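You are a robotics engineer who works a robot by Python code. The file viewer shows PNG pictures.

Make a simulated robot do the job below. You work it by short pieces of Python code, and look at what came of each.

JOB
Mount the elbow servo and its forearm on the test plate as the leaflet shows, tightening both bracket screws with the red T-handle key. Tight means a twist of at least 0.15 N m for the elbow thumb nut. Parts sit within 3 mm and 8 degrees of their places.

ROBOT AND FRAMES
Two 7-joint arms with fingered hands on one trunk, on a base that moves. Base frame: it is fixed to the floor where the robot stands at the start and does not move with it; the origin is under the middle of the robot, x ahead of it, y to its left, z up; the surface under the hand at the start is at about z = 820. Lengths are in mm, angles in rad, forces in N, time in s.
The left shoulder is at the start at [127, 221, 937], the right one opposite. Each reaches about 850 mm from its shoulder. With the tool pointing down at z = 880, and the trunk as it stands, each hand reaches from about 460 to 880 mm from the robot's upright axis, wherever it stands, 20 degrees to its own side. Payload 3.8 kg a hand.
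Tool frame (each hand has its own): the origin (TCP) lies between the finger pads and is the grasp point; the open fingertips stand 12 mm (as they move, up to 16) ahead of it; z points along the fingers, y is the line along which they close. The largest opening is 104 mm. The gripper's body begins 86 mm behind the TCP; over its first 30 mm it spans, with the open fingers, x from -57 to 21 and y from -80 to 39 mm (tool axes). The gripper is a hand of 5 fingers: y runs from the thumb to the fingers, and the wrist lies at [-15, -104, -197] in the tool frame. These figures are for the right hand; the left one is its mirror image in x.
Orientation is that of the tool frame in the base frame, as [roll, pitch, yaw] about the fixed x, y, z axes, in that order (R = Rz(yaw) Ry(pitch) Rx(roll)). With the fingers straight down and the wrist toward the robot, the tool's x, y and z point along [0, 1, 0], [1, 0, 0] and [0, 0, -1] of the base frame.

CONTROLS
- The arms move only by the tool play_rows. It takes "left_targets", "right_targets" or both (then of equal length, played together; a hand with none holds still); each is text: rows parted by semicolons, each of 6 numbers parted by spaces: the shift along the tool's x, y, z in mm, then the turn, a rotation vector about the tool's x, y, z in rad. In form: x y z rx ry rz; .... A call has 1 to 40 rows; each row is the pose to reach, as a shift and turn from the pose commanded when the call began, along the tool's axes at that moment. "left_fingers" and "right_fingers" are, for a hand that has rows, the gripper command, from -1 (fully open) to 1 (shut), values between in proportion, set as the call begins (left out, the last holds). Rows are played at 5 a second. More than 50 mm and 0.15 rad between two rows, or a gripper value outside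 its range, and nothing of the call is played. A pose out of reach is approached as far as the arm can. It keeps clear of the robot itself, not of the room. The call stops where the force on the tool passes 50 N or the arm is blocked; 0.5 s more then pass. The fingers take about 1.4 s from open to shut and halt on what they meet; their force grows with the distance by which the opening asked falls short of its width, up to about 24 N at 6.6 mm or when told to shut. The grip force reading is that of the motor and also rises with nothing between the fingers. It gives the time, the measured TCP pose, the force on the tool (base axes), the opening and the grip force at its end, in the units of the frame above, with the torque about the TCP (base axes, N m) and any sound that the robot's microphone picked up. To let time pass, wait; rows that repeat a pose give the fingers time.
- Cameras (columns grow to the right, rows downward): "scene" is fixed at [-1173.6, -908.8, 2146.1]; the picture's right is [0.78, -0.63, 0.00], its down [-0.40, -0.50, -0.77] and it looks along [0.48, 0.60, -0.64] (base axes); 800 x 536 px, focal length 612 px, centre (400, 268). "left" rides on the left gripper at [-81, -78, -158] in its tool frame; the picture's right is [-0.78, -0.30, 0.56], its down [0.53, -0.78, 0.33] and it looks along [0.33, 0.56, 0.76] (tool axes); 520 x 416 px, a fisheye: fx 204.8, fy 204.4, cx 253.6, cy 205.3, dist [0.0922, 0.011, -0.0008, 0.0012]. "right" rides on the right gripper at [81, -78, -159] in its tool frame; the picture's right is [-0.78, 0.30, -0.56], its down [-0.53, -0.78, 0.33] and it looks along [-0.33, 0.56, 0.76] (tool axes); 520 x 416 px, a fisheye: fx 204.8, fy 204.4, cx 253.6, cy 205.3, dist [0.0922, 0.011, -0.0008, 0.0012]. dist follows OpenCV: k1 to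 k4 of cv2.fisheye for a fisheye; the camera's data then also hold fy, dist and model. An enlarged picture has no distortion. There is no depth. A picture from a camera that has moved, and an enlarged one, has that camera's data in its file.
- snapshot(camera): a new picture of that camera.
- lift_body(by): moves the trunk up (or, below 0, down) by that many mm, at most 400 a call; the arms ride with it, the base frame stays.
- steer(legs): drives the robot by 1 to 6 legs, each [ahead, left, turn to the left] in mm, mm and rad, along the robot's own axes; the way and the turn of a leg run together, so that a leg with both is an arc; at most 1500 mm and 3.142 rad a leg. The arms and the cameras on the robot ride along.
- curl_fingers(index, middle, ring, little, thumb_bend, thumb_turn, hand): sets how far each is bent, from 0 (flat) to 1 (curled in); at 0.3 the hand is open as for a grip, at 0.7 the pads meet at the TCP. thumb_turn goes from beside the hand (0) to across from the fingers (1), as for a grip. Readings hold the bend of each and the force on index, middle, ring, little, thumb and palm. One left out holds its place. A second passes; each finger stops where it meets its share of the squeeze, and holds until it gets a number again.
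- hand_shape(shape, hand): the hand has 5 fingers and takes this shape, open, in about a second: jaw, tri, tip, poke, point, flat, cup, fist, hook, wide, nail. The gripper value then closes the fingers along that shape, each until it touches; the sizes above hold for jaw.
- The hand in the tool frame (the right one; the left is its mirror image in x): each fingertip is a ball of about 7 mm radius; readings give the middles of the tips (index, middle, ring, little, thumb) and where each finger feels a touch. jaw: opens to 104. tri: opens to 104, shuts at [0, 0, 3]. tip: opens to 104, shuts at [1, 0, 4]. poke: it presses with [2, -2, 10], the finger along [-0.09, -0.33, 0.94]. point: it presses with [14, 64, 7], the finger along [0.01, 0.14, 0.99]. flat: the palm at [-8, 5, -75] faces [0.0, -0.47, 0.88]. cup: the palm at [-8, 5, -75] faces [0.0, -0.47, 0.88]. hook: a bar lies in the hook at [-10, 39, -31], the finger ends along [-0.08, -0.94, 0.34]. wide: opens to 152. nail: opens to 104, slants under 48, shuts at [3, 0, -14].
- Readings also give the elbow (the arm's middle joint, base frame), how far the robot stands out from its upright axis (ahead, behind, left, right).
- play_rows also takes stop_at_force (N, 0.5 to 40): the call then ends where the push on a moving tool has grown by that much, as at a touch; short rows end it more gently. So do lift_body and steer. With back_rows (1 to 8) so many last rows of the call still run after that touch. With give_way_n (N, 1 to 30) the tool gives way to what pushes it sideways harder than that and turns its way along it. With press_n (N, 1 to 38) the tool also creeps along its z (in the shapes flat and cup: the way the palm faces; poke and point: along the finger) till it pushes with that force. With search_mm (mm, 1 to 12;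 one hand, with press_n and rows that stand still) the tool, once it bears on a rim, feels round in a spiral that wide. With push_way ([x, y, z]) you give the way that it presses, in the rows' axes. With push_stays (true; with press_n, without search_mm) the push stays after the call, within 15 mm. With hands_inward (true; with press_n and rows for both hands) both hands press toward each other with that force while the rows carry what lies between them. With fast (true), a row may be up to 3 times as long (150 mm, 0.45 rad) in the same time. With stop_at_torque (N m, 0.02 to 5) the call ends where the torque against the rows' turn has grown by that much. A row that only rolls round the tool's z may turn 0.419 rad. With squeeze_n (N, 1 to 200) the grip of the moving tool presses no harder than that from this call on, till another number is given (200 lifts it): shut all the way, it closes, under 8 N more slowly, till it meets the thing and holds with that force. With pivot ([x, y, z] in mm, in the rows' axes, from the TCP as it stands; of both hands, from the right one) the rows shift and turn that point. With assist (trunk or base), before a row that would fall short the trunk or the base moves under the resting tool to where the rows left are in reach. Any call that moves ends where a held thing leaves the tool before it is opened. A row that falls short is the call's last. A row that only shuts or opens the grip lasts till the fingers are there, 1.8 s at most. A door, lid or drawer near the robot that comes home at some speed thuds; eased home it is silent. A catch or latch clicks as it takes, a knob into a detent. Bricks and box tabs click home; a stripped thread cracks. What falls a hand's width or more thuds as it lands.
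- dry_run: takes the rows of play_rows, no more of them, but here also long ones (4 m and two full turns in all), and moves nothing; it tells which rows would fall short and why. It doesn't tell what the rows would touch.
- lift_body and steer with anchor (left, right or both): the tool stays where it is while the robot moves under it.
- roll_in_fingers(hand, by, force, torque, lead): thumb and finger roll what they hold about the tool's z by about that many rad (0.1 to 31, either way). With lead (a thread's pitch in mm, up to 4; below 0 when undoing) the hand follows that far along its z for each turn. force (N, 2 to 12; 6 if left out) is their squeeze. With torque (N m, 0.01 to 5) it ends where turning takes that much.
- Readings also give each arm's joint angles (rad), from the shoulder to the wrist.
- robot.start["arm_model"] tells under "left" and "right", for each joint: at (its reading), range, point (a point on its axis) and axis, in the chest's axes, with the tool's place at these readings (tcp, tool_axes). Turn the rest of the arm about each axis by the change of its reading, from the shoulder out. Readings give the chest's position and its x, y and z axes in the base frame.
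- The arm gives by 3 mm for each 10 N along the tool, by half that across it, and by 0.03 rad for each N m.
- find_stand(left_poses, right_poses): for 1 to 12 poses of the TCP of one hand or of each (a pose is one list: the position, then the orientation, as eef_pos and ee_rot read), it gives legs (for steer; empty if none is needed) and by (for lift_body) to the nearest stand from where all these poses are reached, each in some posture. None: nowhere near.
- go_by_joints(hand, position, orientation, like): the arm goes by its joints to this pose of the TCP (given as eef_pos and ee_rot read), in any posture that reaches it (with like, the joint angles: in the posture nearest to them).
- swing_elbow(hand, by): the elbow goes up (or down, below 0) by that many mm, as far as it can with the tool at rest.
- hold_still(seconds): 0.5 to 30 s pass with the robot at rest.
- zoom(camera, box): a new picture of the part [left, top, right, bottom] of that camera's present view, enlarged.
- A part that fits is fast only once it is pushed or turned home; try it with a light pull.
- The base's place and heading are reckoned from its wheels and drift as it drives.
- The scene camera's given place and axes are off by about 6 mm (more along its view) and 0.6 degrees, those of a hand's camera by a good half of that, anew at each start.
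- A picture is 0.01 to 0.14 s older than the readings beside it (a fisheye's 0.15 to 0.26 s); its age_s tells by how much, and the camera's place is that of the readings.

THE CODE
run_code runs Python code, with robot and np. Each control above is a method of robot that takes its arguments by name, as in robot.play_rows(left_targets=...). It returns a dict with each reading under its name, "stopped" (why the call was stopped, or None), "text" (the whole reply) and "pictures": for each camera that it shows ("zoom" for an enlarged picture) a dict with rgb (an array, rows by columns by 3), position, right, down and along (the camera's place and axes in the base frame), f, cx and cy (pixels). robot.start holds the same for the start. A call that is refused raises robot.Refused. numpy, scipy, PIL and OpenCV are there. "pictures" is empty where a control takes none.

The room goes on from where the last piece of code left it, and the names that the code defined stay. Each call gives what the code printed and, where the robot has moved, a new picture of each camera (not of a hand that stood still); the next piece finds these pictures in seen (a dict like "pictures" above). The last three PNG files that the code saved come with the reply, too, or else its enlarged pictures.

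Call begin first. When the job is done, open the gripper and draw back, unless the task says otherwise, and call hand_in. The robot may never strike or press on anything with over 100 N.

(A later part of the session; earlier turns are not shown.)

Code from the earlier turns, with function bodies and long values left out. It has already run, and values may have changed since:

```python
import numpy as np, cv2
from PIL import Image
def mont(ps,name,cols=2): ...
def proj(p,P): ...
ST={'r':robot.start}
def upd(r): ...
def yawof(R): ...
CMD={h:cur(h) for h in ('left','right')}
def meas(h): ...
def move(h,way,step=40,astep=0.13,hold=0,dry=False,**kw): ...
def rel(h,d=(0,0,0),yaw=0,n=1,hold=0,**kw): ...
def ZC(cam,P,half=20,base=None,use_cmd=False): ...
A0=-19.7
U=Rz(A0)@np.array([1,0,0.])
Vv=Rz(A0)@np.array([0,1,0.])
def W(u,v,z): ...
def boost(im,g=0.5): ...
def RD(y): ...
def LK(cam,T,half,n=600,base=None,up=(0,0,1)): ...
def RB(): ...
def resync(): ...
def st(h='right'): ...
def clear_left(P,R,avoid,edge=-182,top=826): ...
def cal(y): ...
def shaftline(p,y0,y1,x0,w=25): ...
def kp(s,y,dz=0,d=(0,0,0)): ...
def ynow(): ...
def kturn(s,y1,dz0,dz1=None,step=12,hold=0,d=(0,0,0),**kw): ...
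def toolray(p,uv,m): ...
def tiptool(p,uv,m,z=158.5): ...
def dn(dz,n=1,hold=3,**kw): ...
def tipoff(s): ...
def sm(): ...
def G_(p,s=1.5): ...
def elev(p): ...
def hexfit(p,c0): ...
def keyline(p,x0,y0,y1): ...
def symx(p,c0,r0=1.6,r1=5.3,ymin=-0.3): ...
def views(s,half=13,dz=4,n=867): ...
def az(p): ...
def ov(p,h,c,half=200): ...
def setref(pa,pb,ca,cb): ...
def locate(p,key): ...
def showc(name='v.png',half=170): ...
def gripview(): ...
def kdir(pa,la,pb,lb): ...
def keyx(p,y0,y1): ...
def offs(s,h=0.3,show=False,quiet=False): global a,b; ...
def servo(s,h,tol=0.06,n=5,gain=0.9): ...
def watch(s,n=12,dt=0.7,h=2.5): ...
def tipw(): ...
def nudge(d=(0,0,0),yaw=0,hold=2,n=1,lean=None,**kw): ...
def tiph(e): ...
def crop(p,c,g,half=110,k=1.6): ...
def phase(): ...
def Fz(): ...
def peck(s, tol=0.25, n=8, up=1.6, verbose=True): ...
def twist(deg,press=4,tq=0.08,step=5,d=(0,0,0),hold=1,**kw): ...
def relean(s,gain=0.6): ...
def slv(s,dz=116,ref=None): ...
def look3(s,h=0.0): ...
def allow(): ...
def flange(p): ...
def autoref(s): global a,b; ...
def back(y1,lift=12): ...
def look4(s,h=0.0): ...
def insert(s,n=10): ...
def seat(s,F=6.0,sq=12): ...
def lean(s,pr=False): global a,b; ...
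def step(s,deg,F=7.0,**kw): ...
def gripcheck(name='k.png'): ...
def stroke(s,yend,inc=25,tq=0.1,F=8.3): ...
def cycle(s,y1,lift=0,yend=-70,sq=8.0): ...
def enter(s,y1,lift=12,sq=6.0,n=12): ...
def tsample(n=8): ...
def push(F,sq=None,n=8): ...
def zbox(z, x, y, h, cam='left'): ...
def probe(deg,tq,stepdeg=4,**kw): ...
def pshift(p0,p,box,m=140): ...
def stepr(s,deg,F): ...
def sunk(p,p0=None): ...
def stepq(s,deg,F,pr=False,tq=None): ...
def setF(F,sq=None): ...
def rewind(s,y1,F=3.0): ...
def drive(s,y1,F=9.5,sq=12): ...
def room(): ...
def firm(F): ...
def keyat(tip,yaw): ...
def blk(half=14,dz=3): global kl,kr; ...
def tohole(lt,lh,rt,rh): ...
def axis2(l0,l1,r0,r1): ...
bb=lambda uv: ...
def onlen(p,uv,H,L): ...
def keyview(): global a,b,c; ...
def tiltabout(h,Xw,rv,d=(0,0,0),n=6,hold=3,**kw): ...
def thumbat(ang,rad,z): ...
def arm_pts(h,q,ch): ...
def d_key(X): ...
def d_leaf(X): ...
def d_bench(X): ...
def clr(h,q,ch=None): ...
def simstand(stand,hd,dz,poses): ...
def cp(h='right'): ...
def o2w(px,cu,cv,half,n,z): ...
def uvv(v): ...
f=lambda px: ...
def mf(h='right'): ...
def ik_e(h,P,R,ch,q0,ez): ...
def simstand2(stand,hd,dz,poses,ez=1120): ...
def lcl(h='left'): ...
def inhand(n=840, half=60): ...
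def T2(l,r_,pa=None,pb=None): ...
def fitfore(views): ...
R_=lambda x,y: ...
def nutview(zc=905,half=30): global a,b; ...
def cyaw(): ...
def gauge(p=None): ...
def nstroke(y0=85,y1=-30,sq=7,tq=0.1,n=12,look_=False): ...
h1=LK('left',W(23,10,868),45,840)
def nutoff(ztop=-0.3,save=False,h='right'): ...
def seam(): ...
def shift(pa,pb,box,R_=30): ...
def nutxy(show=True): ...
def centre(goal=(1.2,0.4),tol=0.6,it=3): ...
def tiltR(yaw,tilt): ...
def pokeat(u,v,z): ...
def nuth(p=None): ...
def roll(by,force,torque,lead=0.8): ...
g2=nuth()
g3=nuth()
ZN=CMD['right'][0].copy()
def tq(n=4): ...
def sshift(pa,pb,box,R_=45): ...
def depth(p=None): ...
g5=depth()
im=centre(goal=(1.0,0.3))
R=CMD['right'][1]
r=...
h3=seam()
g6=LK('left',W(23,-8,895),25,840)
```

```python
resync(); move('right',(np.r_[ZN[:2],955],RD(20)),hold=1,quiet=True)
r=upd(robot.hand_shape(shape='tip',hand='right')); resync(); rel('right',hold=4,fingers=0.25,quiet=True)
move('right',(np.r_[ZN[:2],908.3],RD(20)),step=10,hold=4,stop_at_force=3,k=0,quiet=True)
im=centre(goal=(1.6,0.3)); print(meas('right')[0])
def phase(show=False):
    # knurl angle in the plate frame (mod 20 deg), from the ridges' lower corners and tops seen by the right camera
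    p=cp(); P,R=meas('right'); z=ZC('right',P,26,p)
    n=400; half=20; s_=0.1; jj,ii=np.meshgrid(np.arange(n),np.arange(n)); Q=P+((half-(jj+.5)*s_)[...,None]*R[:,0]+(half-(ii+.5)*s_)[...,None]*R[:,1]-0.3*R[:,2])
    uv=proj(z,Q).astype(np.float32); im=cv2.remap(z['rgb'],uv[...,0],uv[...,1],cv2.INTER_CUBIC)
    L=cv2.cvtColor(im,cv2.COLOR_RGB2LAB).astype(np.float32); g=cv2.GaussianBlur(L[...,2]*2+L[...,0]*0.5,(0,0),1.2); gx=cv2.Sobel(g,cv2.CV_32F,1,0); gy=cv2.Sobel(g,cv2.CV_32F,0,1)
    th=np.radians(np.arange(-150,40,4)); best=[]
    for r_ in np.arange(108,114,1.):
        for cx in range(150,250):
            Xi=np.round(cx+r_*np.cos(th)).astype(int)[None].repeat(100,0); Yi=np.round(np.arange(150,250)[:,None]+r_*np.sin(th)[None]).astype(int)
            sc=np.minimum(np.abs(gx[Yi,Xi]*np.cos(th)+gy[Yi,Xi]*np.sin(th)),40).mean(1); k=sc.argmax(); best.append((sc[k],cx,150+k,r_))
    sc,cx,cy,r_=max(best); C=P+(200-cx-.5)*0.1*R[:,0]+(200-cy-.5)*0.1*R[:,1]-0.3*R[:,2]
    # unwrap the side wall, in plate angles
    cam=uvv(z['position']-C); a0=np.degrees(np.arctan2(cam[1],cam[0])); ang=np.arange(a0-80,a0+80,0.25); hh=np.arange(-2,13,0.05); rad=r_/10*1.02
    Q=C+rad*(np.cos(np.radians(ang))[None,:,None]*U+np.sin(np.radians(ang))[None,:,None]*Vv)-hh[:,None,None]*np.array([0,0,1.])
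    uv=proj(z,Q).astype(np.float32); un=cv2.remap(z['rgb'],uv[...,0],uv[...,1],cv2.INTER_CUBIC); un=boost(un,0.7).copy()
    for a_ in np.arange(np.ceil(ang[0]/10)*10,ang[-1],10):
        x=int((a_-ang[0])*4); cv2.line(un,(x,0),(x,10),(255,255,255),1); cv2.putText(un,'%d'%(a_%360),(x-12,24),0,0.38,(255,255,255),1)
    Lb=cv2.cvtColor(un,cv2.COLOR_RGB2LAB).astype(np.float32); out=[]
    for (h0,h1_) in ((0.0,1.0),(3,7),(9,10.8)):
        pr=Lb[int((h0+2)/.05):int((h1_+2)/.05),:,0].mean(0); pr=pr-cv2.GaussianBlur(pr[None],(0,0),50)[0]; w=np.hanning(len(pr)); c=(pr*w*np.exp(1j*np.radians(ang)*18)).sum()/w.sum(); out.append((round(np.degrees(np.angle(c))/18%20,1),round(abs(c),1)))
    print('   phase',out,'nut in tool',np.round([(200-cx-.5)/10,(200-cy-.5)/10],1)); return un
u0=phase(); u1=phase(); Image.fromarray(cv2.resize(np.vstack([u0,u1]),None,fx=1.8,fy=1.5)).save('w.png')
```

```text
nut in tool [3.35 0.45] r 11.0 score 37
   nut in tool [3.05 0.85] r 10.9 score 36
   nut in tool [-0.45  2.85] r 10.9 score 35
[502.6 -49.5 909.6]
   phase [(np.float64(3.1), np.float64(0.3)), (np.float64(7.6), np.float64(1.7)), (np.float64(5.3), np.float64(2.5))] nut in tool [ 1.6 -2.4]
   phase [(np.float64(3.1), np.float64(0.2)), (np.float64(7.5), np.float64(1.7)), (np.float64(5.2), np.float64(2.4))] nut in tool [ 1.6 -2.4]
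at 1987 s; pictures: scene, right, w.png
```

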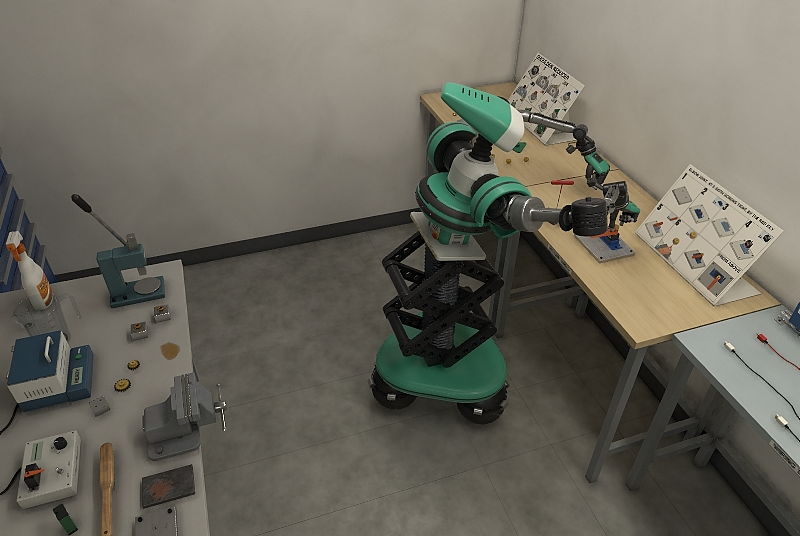

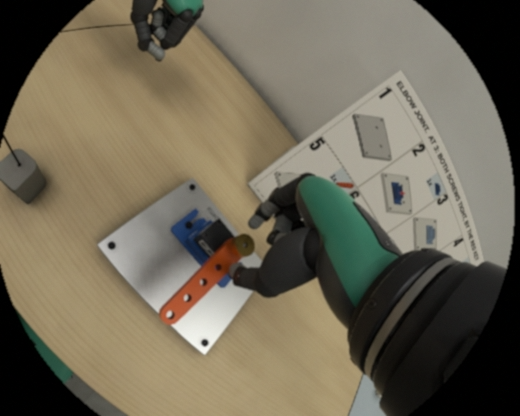

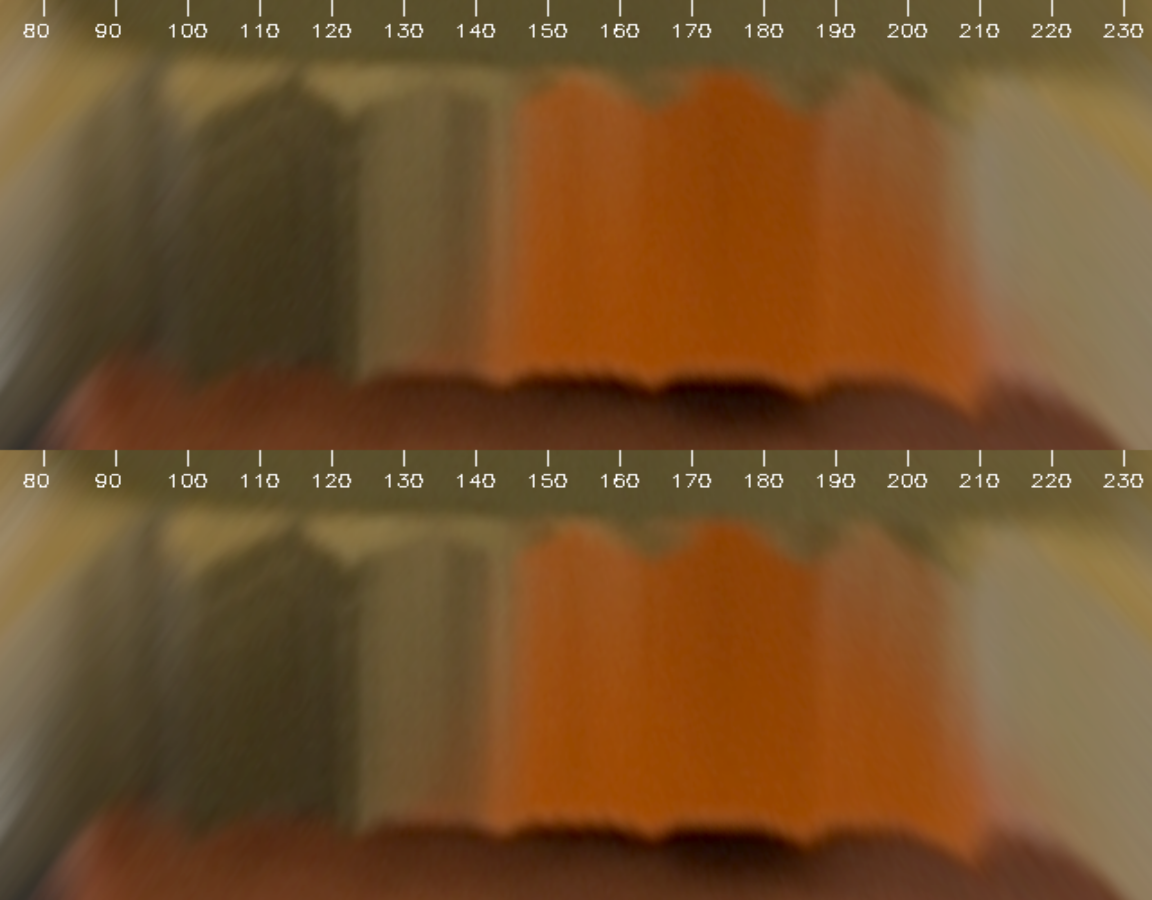

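```python
def centre(goal=(1.2,0.4),tol=0.7,it=5,gain=0.5):
    for i in range(it):
        o,im=nutxy(); e=o-np.array(goal)
        if np.linalg.norm(e)<tol or np.linalg.norm(e)>6: break
        R=CMD['right'][1]; rel('right',(R[:,0]*e[0]+R[:,1]*e[1])*gain,hold=4,quiet=True)
    return im
im=centre(goal=(1.6,0.3)); print(meas('right')[0])
r=rel('right',hold=7,fingers=1,squeeze_n=14,quiet=True); print(mf(),r['right_finger forces'],r.get('heard'))
r=rel('right',(0,0,-1.0),hold=1,quiet=True); US=[phase()]
for i in range(7):
    r=rel('right',yaw=-4,hold=1,quiet=True); hd_=r.get('heard'); F=r['right_force']; T=tq(2); t_=ST['r']['right_fingertips']
    print(r['time_s'],'yaw %.1f'%(yawof(meas('right')[1])-A0),'Tz',T[2],'F',F,ST['r']['right_finger forces'][0::4],t_[0],t_[4],hd_); US.append(phase())
    if T[2]>0.21 or hd_ or np.hypot(F[0],F[1])>5 or abs(t_[0][0]-t_[4][0])>11: break
r=rel('right',hold=3,fingers=0.3,quiet=True); US.append(phase())
Image.fromarray(np.vstack([u[130:] for u in US])).save('w.png')
```

```text
nut in tool [ 1.55 -2.35] r 10.9 score 34
   nut in tool [ 2.45 -0.85] r 10.8 score 36
   nut in tool [0.85 0.75] r 11.0 score 36
   nut in tool [0.75 0.75] r 10.9 score 35
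   nut in tool [ 3.35 -1.35] r 10.9 score 35
[501.3 -49.  910.1]
[-0.08, -0.74, 0.06] [6.3, 0.0, 0.0, 0.1, 6.7, 0.1] snap
   phase [(np.float64(18.5), np.float64(1.1)), (np.float64(9.6), np.float64(1.4)), (np.float64(0.8), np.float64(1.3))] nut in tool [2.8 0.6]
1996.8 yaw 15.9 Tz 0.007 F [-1.1, -2.5, 2.1] [11.7, 13.7] [0.2, 15.1, 4.3] [-1.1, -16.5, 2.3] None
   phase [(np.float64(19.2), np.float64(0.2)), (np.float64(8.6), np.float64(1.7)), (np.float64(3.2), np.float64(1.2))] nut in tool [2.2 1. ]
1998.1 yaw 11.7 Tz 0.037 F [-1.4, -2.6, -0.2] [11.0, 13.0] [0.5, 14.3, 3.6] [-0.9, -16.7, 3.4] None
   phase [(np.float64(5.5), np.float64(0.8)), (np.float64(8.1), np.float64(1.7)), (np.float64(3.9), np.float64(1.4))] nut in tool [3.  1.2]
1999.4 yaw 7.9 Tz 0.067 F [-2.5, -2.7, 1.6] [11.7, 13.2] [1.7, 15.1, 3.7] [0.0, -14.7, 3.4] pop
   phase [(np.float64(9.9), np.float64(0.3)), (np.float64(7.5), np.float64(1.8)), (np.float64(5.1), np.float64(1.9))] nut in tool [ 3.  -0.4]
   phase [(np.float64(3.5), np.float64(1.3)), (np.float64(7.0), np.float64(1.5)), (np.float64(3.7), np.float64(3.0))] nut in tool [0.4 0.4]
at 2002 s; pictures: scene, right, w.png
```

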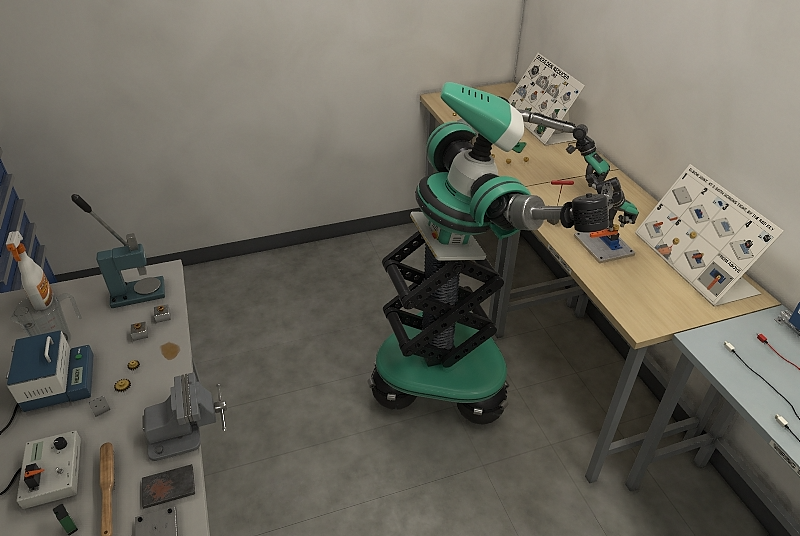

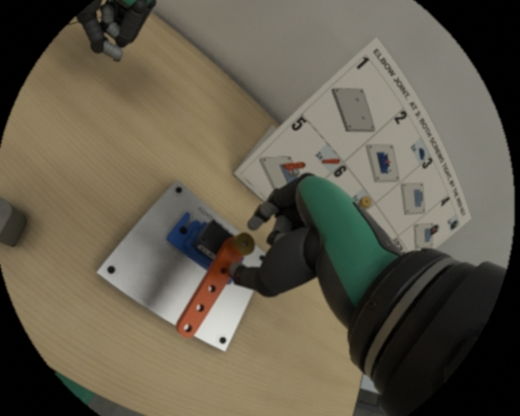

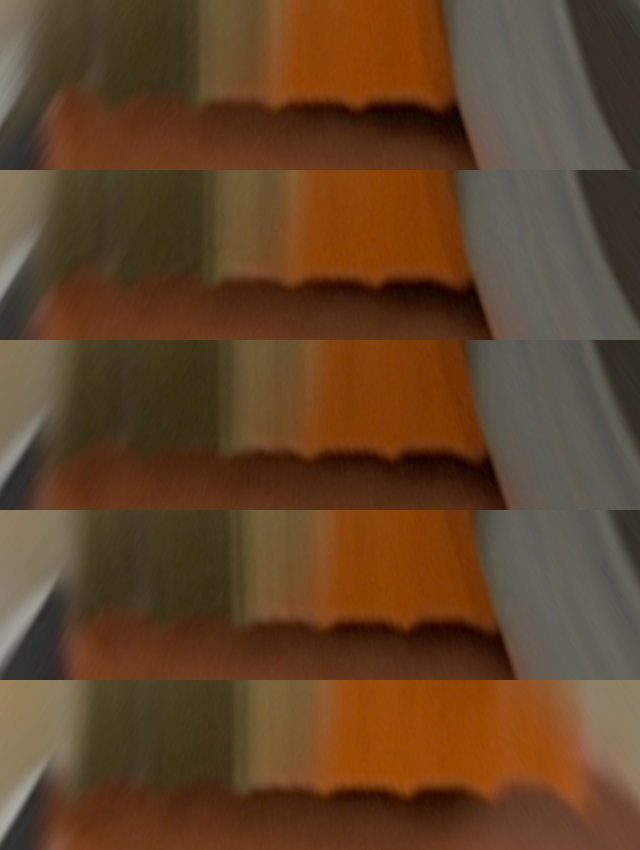

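```python
def trial(y0=40,sq=20,step=5,n=10,goal=(1.6,0.3),tmax=0.21,z=908.6,dz=1.2,ph=True,rows=1):
    resync(); move('right',(np.r_[CMD['right'][0][:2],z],RD(y0)),hold=4,k=0,quiet=True); centre(goal=goal,tol=0.9,it=3,gain=0.6); US=[phase()]
    r=rel('right',hold=7,fingers=1,squeeze_n=sq,quiet=True); print(mf(),r['right_finger forces'],r.get('heard'))
    r=rel('right',(0,0,-dz),hold=1,quiet=True)
    for i in range(n):
        r=rel('right',yaw=-step,n=rows,quiet=True); hd_=r.get('heard'); T0=r['right_wrist_torque'][2]; F=r['right_force']; r=rel('right',quiet=True); T1=r['right_wrist_torque'][2]; t_=r['right_fingertips']
        print(r['time_s'],'yaw %.1f'%(yawof(meas('right')[1])-A0),'Tz',T0,T1,'F',F,[r['right_finger forces'][k] for k in (0,1,4)],t_[0],t_[1] if r['right_shape']=='tri' else '',t_[4],hd_ or r.get('heard') or '')
        if ph: US.append(phase())
        if (T0+T1)/2>tmax or np.hypot(F[0],F[1])>6.5 or abs(t_[4][0])>5.5 or r['right_grip_width']<9 or 'crack' in str(hd_): break
    r=rel('right',hold=3,fingers=0.3,quiet=True); print(r.get('heard')); US.append(phase()); Image.fromarray(np.vstack([u[180:280] for u in US])).save('w.png')
trial()
```

```text
nut in tool [2.65 1.95] r 10.9 score 39
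   nut in tool [1.05 3.85] r 11.1 score 39
   nut in tool [0.05 1.25] r 11.1 score 39
   phase [(np.float64(3.2), np.float64(0.4)), (np.float64(6.0), np.float64(1.5)), (np.float64(3.2), np.float64(3.5))] nut in tool [ 4.2 -1.4]
[-0.02, -0.64, 0.17] [14.0, 0.0, 0.1, 0.0, 14.0, 0.1] snap
2011.7 yaw 35.0 Tz 0.02 0.06 F [-0.6, -3.0, 1.0] [17.1, 0.0, 18.2] [0.4, 12.0, 4.3]  [-2.1, -16.8, 3.5] pop
   phase [(np.float64(19.5), np.float64(1.8)), (np.float64(3.7), np.float64(1.0)), (np.float64(3.0), np.float64(3.9))] nut in tool [ 4.6 -0. ]
2012.7 yaw 30.1 Tz 0.1 0.08 F [-0.2, -2.2, 1.5] [18.7, 0.1, 19.8] [0.4, 12.0, 4.3]  [-2.3, -16.9, 1.2] 
   phase [(np.float64(15.5), np.float64(0.6)), (np.float64(0.5), np.float64(1.7)), (np.float64(2.5), np.float64(1.7))] nut in tool [ 5.  -1.8]
2013.7 yaw 25.2 Tz 0.06 0.01 F [-2.0, -8.0, 2.8] [14.1, 0.0, 16.9] [1.1, 8.9, 3.4]  [0.5, -15.3, 1.8] 
   phase [(np.float64(1.8), np.float64(2.1)), (np.float64(8.4), np.float64(0.8)), (np.float64(8.1), np.float64(0.9))] nut in tool [3.8 0.2]
None
   phase [(np.float64(13.2), np.float64(1.0)), (np.float64(8.5), np.float64(0.9)), (np.float64(5.4), np.float64(2.0))] nut in tool [4.6 5. ]
at 2017 s; pictures: scene, right, w.png
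```

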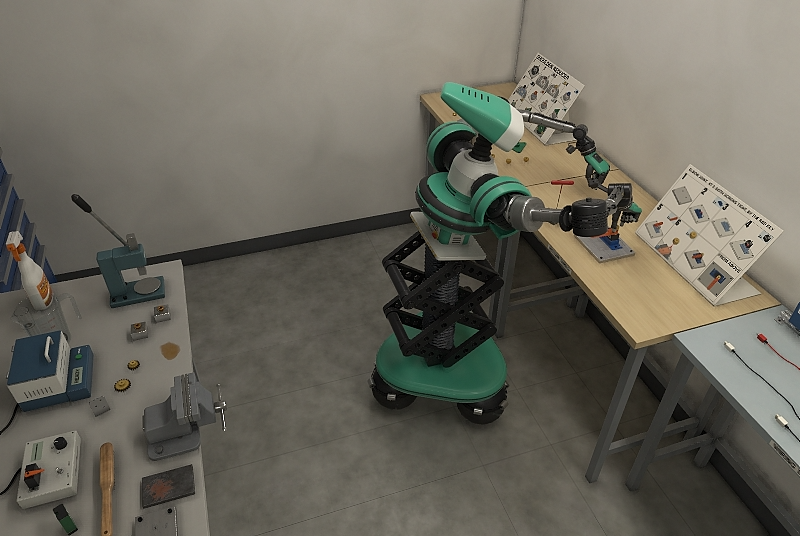

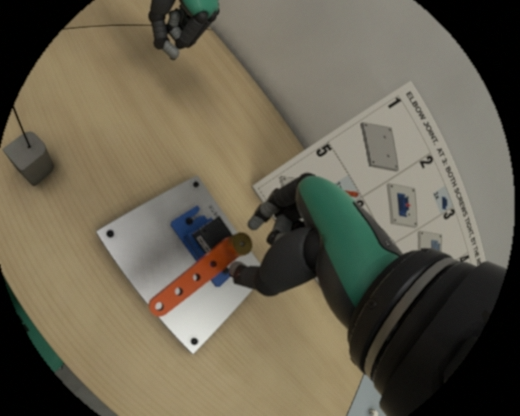

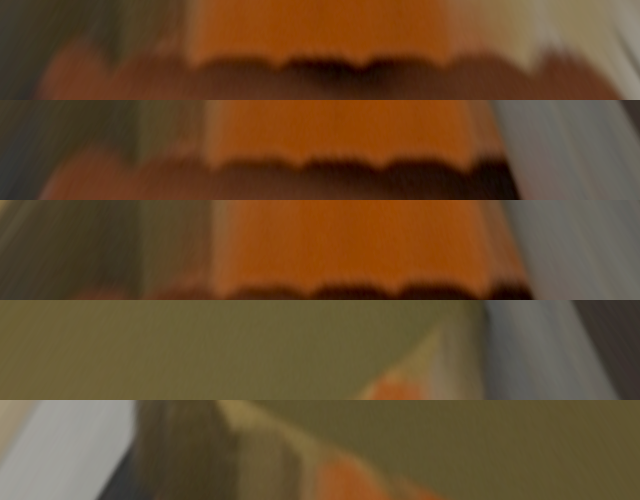

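```python
resync(); rel('right',(0,0,50),n=3,hold=1,quiet=True,fingers=0.1)
r=upd(robot.hand_shape(shape='tri',hand='right')); resync(); rel('right',hold=4,fingers=0.3,quiet=True); print(ST['r']['right_bend'],ST['r']['right_fingertips'])
for tt,b_ in ((1.0,0.62),(0.93,0.62),(0.86,0.62),(0.86,0.66),(0.8,0.62),(0.8,0.56)):
    r=upd(robot.curl_fingers(hand='right',index=b_,middle=b_,thumb_bend=b_,thumb_turn=tt)); r=upd(robot.hold_still(seconds=0.5)); print(tt,b_,r['right_bend'],[r['right_fingertips'][i] for i in (0,1,4)])
h3=seam(); mont([boost(h1,0.55),boost(h3,0.55)],'w.png')
```

```text
[0.56, 0.56, 0.95, 0.96, 0.56, 1.0] [[7.8, 25.4, 4.7], [-8.7, 25.5, 3.4], [-24.6, -6.6, -55.5], [-37.5, -7.8, -61.9], [-0.9, -25.7, 3.2]]
1.0 0.62 [0.62, 0.62, 0.95, 0.96, 0.62, 1.0] [[7.2, 16.9, 3.9], [-10.8, 17.8, 3.5], [0.2, -18.7, 2.9]]
0.93 0.62 [0.62, 0.62, 0.95, 0.96, 0.62, 0.96] [[7.2, 16.9, 3.9], [-10.8, 17.8, 3.5], [9.1, -20.5, 3.2]]
0.86 0.62 [0.62, 0.62, 0.95, 0.96, 0.61, 0.91] [[7.2, 16.9, 3.9], [-10.8, 17.8, 3.5], [18.4, -19.9, 2.5]]
0.86 0.66 [0.66, 0.66, 0.95, 0.96, 0.65, 0.91] [[6.4, 12.1, 4.2], [-10.8, 12.8, 4.5], [18.1, -16.0, 1.5]]
0.8 0.62 [0.62, 0.62, 0.95, 0.96, 0.63, 0.84] [[6.0, 17.7, 4.0], [-11.0, 17.8, 4.4], [27.1, -20.9, 2.5]]
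0.8 0.56 [0.56, 0.56, 0.95, 0.96, 0.56, 0.84] [[6.6, 24.7, 3.9], [-11.0, 25.0, 3.7], [27.4, -27.9, 1.1]]
    servo back (np.int64(7), np.int64(11)) front (np.int64(21), np.int64(-55)) bracket (np.int64(6), np.int64(14)) plate (np.int64(3), np.int64(12))
at 2029 s; pictures: scene, right, w.png
```

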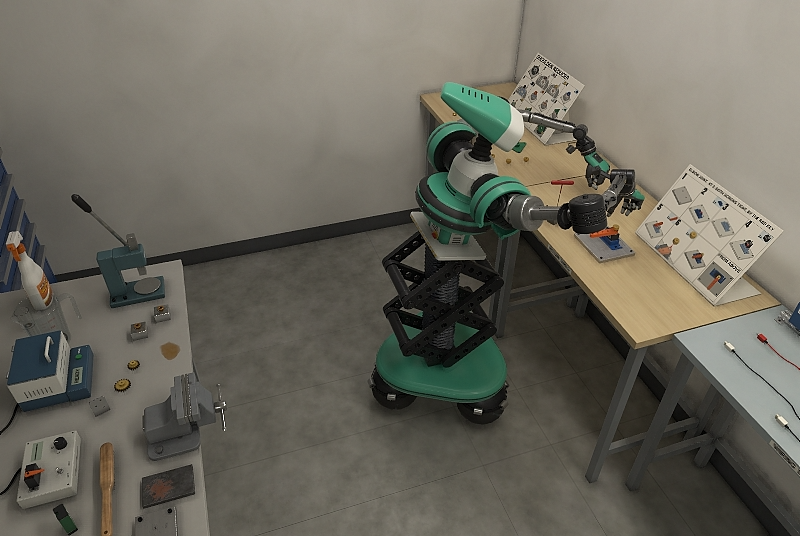

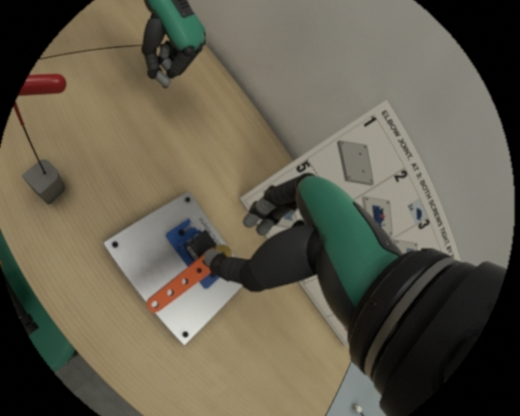

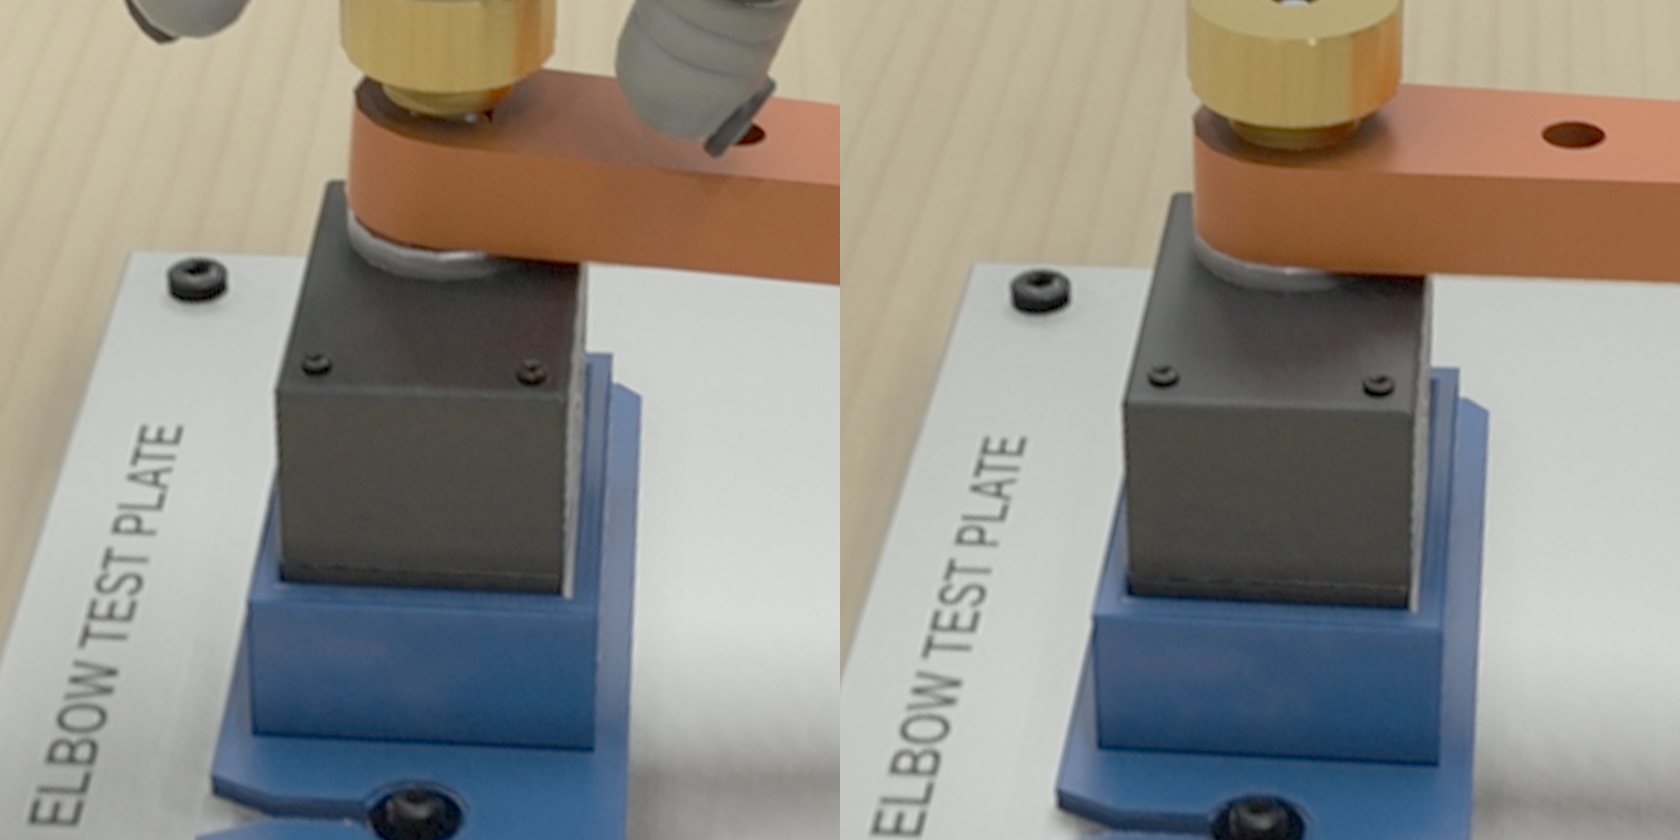

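```python
r=upd(robot.hold_still(seconds=0.5)); print(r['text'])
print(uvv(meas('right')[0]-W(0,0,0)), ZN)
nutview(905,30)
```

```text
time_s: 2029.9
left_eef_pos: [684.7, 175.6, 884.8]
left_ee_rot: [-3.141, 0.0, 0.14]
left_force: [0.5, 0.7, 0.6]
left_mean force: [-0.04, 0.05, -0.08]
left_wrist_torque: [-0.01, 0.03, -0.04]
left_grip_width: 0.0
left_gripper_force: 0.1
left_shape: fist
left_bend: [1.0, 1.0, 1.0, 1.0, 0.85, 0.85]
left_finger forces: [0.0, 0.0, 0.0, 0.0, 0.0, 0.0]
left_fingertips: [[-5.2, -5.4, -57.1], [9.4, -6.9, -58.6], [25.1, -8.6, -63.1], [36.8, -10.1, -67.7], [-19.6, 17.8, -18.6]]
left_joint angles: [1.946, 0.642, -1.787, 1.41, 1.944, -0.857, -0.393]
left_elbow: [518.1, 564.6, 1111.5]
right_eef_pos: [504.4, -49.1, 957.5]
right_ee_rot: [-3.132, -0.006, 1.624]
right_force: [0.9, 0.0, 0.4]
right_mean force: [-0.37, 0.09, 0.01]
right_wrist_torque: [0.03, 0.02, 0.01]
right_grip_width: 42.6
right_gripper_force: 0.0
right_shape: fingers
right_bend: [0.56, 0.56, 0.95, 0.96, 0.56, 0.84]
right_finger forces: [0.0, 0.1, 0.0, 0.0, 0.0, 0.1]
right_fingertips: [[6.6, 24.7, 3.9], [-11.0, 25.0, 3.7], [-24.6, -6.6, -55.5], [-37.5, -7.8, -61.9], [27.4, -27.9, 1.1]]
right_joint angles: [-0.45, 2.121, 0.745, 1.981, 1.717, -0.799, 0.415]
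right_elbow: [86.6, -156.9, 1198.5]
trunk travel left (down, up): [-165.0, 291.0]
robot x, y, heading: [80.1, 344.4, -0.384]
stands out: [687.0, 376.0, 446.0, 538.0]
chest position: [113.3, 328.6, 1089.0]
chest axes: [[0.9024, -0.3706, -0.22], [0.3799, 0.925, 0.0], [0.2035, -0.0836, 0.9755]]
[ 26.57 -13.48 957.5 ] [500.5 -50.3 909. ]
at 2030 s; pictures: scene, w.png
```

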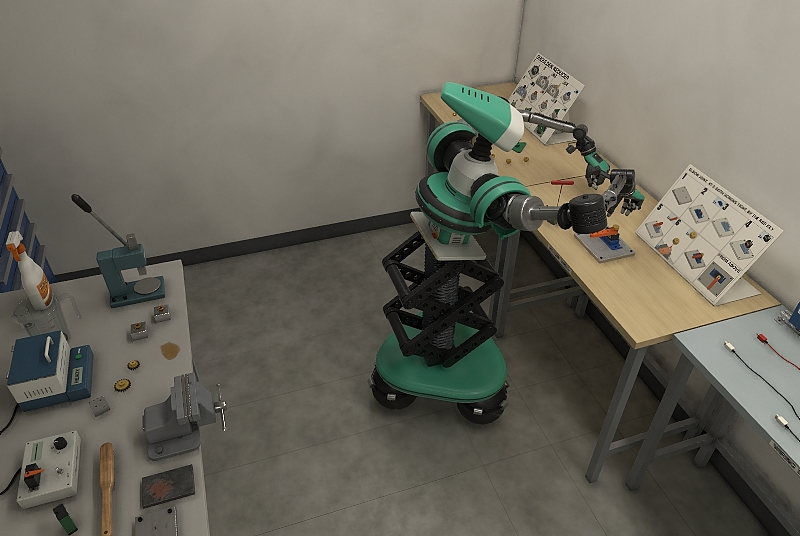

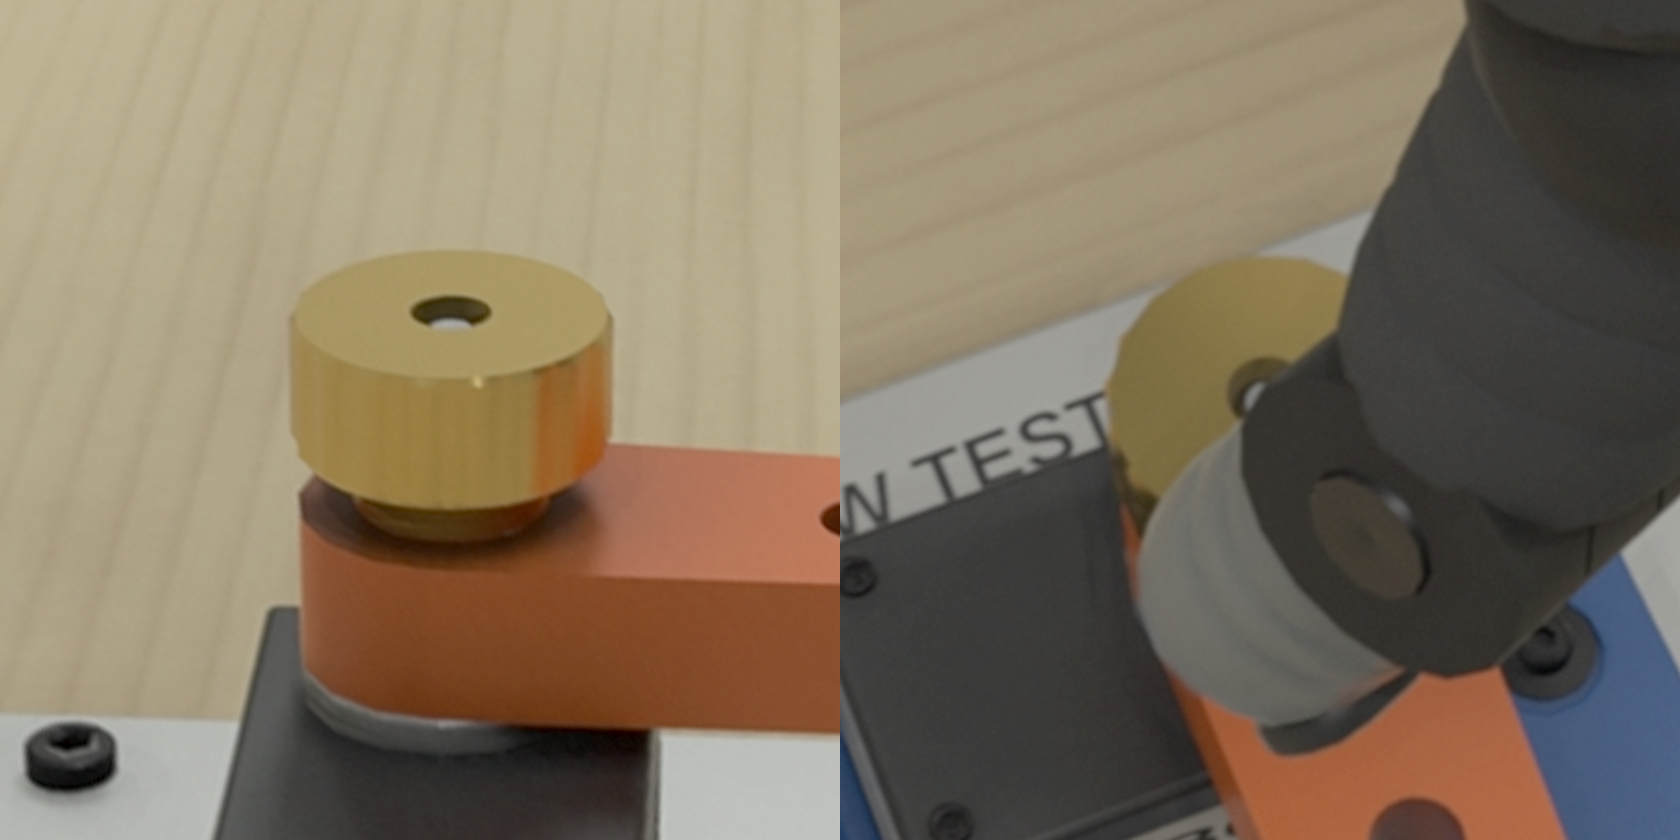

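```python
def cf(**k):
    r=upd(robot.curl_fingers(hand='right',**k)); t_=r['right_fingertips']
    print(r['time_s'],'F',r['right_force'],'T',r['right_wrist_torque'],'ff',r['right_finger forces'],'bend',r['right_bend'],t_[0],t_[1],t_[4],r.get('heard') or '',r.get('stopped') or ''); return r
cf(index=0.55,middle=0.55,thumb_bend=0.55,thumb_turn=0.96)
resync(); move('right',(np.r_[ZN[:2],940],RD(60)),hold=2,k=0)
move('right',(np.r_[ZN[:2],908.8],RD(60)),step=8,hold=4,k=0,stop_at_force=3)
o,im=nutxy(); print(ST['r']['right_fingertips']); Image.fromarray(im).save('w.png')
```

```text
2030.8 F [0.2, 0.4, 0.0] T [0.02, -0.01, -0.01] ff [0.1, 0.0, 0.1, 0.0, 0.0, 0.0] bend [0.55, 0.55, 0.95, 0.96, 0.54, 0.97] [6.2, 25.4, 3.8] [-10.4, 25.7, 3.5] [5.4, -27.8, 2.4]  
t2032.3 right [501.7 -51.1 940.3] yaw 37.9 z [0.004, 0.001, -1.0] F [-0.2, -0.1, -0.2] T [-0.01, -0.03, 0.03] w 39.8 g 0.1 ff [0.0, 0.0, 0.0, 0.0, 0.0, 0.0]
   err [ 1.2 -0.8  0.3] [ 0.6 -4.1  0.9]
t2034.5 right [500.8 -49.6 909.5] yaw 38.0 z [0.006, 0.001, -1.0] F [0.4, 1.1, 0.8] T [0.02, 0.01, -0.01] w 39.8 g 0.1 ff [0.0, 0.0, 0.1, 0.1, 0.1, 0.0]
   err [0.3 0.7 0.7] [ 1.1 -6.3  1.9]
   nut in tool [2.95 1.95] r 11.1 score 32
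[[6.2, 25.4, 3.8], [-10.4, 25.7, 3.5], [-24.6, -6.6, -55.5], [-37.5, -7.8, -61.9], [5.4, -27.8, 2.4]]
at 2035 s; pictures: scene, right, w.png
```

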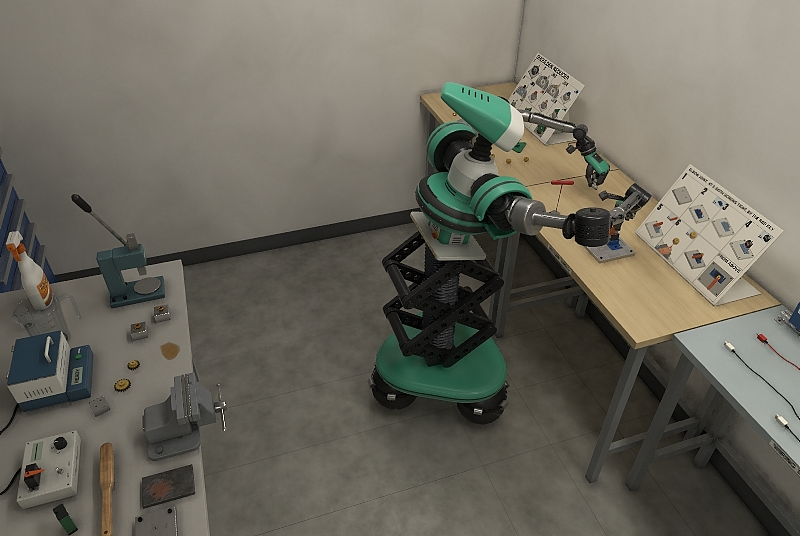

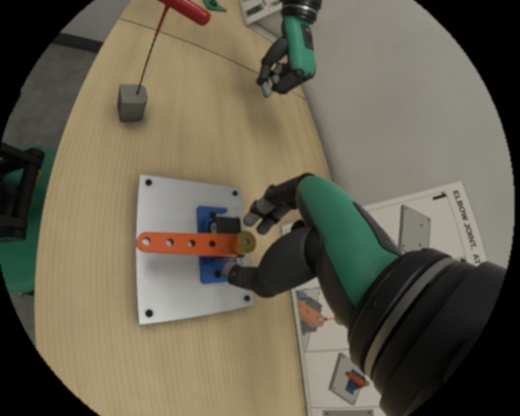

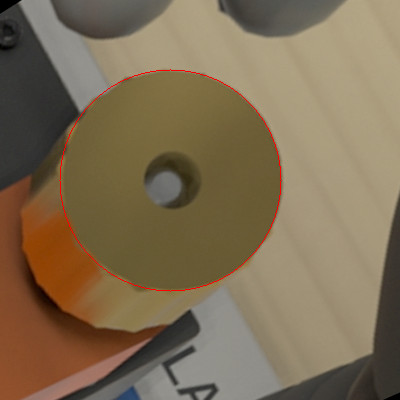

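```python
im=centre(goal=(1.2,0.3),tol=0.9,it=3,gain=0.5); US=[phase()]
r=rel('right',hold=1,squeeze_n=22,quiet=True); print(r['right_shape'],r['right_fingertips'])
cf(index=0.60,middle=0.60,thumb_bend=0.60)
cf(index=0.75,middle=0.75,thumb_bend=0.75)
r=upd(robot.hold_still(seconds=1)); print(mf(),r['right_finger forces'],r['right_fingertips'],r.get('heard')); print(tq(6))
US.append(phase()); nutview(905,30)
```

```text
nut in tool [2.95 1.95] r 11.1 score 33
   nut in tool [3.55 0.95] r 11.1 score 33
   nut in tool [2.45 1.35] r 11.0 score 33
   phase [(np.float64(8.4), np.float64(1.0)), (np.float64(6.8), np.float64(1.3)), (np.float64(3.7), np.float64(3.3))] nut in tool [ 0.8 -1.4]
fingers [[6.2, 25.4, 3.8], [-10.4, 25.7, 3.5], [-24.6, -6.6, -55.5], [-37.5, -7.8, -61.9], [5.4, -27.8, 2.4]]
2039.2 F [-0.2, 0.3, -0.1] T [0.0, 0.0, 0.01] ff [0.1, 0.0, 0.0, 0.1, 0.0, 0.1] bend [0.6, 0.6, 0.95, 0.96, 0.59, 0.98] [5.1, 19.7, 4.0] [-11.3, 21.2, 3.7] [6.9, -21.5, 3.1]  
2040.2 F [-3.2, 2.0, -0.7] T [0.02, 0.09, 0.05] ff [7.9, 8.6, 0.0, 0.0, 17.6, 0.1] bend [0.66, 0.68, 0.95, 0.96, 0.69, 0.98] [7.2, 14.3, 3.2] [-12.3, 13.3, 1.4] [6.6, -12.5, 3.8] snap 
[-1.51, 0.45, 0.08] [7.7, 9.7, 0.0, 0.0, 17.5, 0.1] [[7.2, 14.3, 3.2], [-12.2, 13.4, 2.0], [-24.6, -6.6, -55.5], [-37.5, -7.8, -61.9], [6.0, -11.8, 3.6]] pop
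[-0.03  0.08  0.03]
   phase [(np.float64(2.4), np.float64(0.8)), (np.float64(3.4), np.float64(4.5)), (np.float64(10.5), np.float64(2.2))] nut in tool [-4.2  2.4]
at 2043 s; pictures: scene, right, w.png
```

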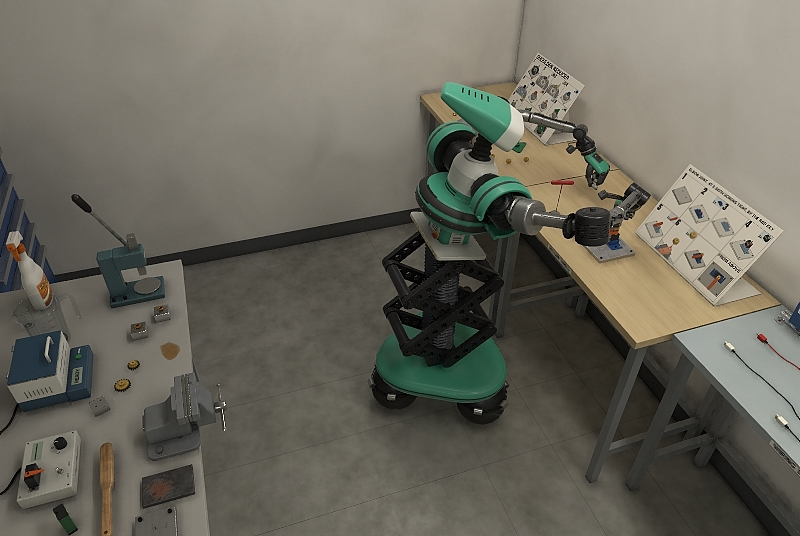

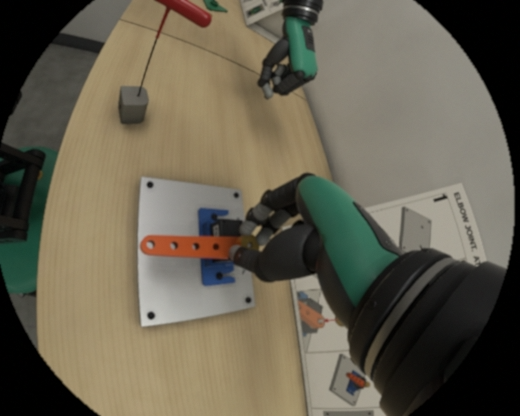

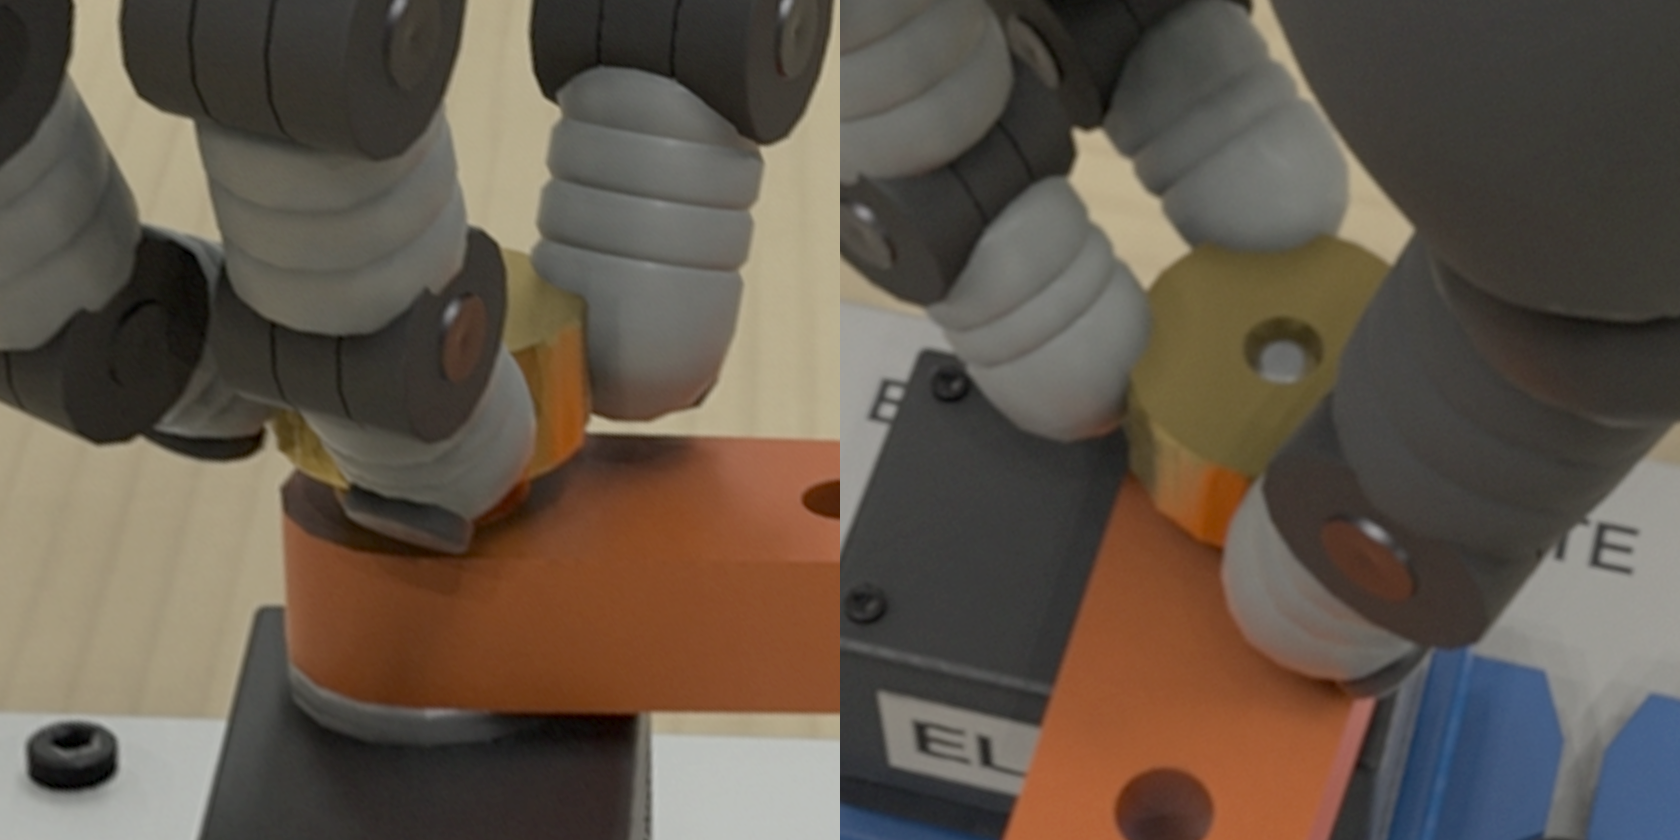

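```python
def steps(n,step=4,tmax=0.2,m=2,fl=6.5):
    for i in range(n):
        r=rel('right',yaw=-step,quiet=True); hs=[r.get('heard')]; T=[r['right_wrist_torque'][2]]; F=[r['right_force']]
        for j in range(m):
            r=rel('right',quiet=True); hs.append(r.get('heard')); T.append(r['right_wrist_torque'][2]); F.append(r['right_force'])
        F=np.mean(F,0).round(1); t_=r['right_fingertips']; hs=[h for h in hs if h]
        print(r['time_s'],'yaw %.1f'%(yawof(meas('right')[1])-A0),'Tz',T,'F',F,[r['right_finger forces'][k] for k in (0,1,4)],t_[0],t_[1],t_[4],hs or '')
        if np.mean(T)>tmax or np.hypot(F[0],F[1])>fl or t_[4][0]<-6 or r['right_grip_width']<6 or 'crack' in str(hs): break
r=rel('right',(0,0,-1.2),hold=2,quiet=True); print(mf(),r.get('heard'))
steps(6)
nutview(905,30)
```

```text
[-1.8, 0.71, -0.71] None
2045.0 yaw 56.3 Tz [0.01, 0.05, 0.07] F [-2.5  0.8  1.4] [7.3, 10.0, 18.0] [7.2, 14.5, 1.9] [-12.4, 14.6, 1.1] [4.6, -11.8, 3.7] 
2046.1 yaw 52.0 Tz [0.09, 0.06, 0.05] F [-2.   0.7  0.7] [7.3, 10.5, 18.3] [7.6, 13.9, 2.0] [-13.2, 13.6, 1.0] [3.6, -12.2, 4.6] 
2047.2 yaw 47.9 Tz [0.08, 0.09, 0.08] F [-2.   1.1  2.5] [8.2, 11.2, 18.8] [7.6, 13.9, 2.0] [-13.6, 15.0, 2.1] [3.6, -12.2, 4.6] 
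2048.4 yaw 44.2 Tz [0.07, 0.04, 0.04] F [-2.6  1.8  0.8] [8.8, 11.5, 18.9] [7.6, 13.9, 2.0] [-13.6, 15.0, 2.1] [2.9, -11.9, 4.7] 
2049.5 yaw 40.2 Tz [0.08, 0.09, 0.09] F [-2.3  1.1  0.8] [9.3, 11.4, 19.0] [7.6, 13.9, 2.0] [-12.9, 16.1, 1.1] [2.2, -11.8, 4.1] 
2050.7 yaw 36.0 Tz [0.13, 0.1, 0.12] F [-2.   1.6  1.7] [9.4, 11.8, 18.9] [7.6, 13.9, 2.0] [-12.9, 16.1, 1.1] [0.1, -12.4, 4.2]
at 2051 s; pictures: scene, right, w.png
```

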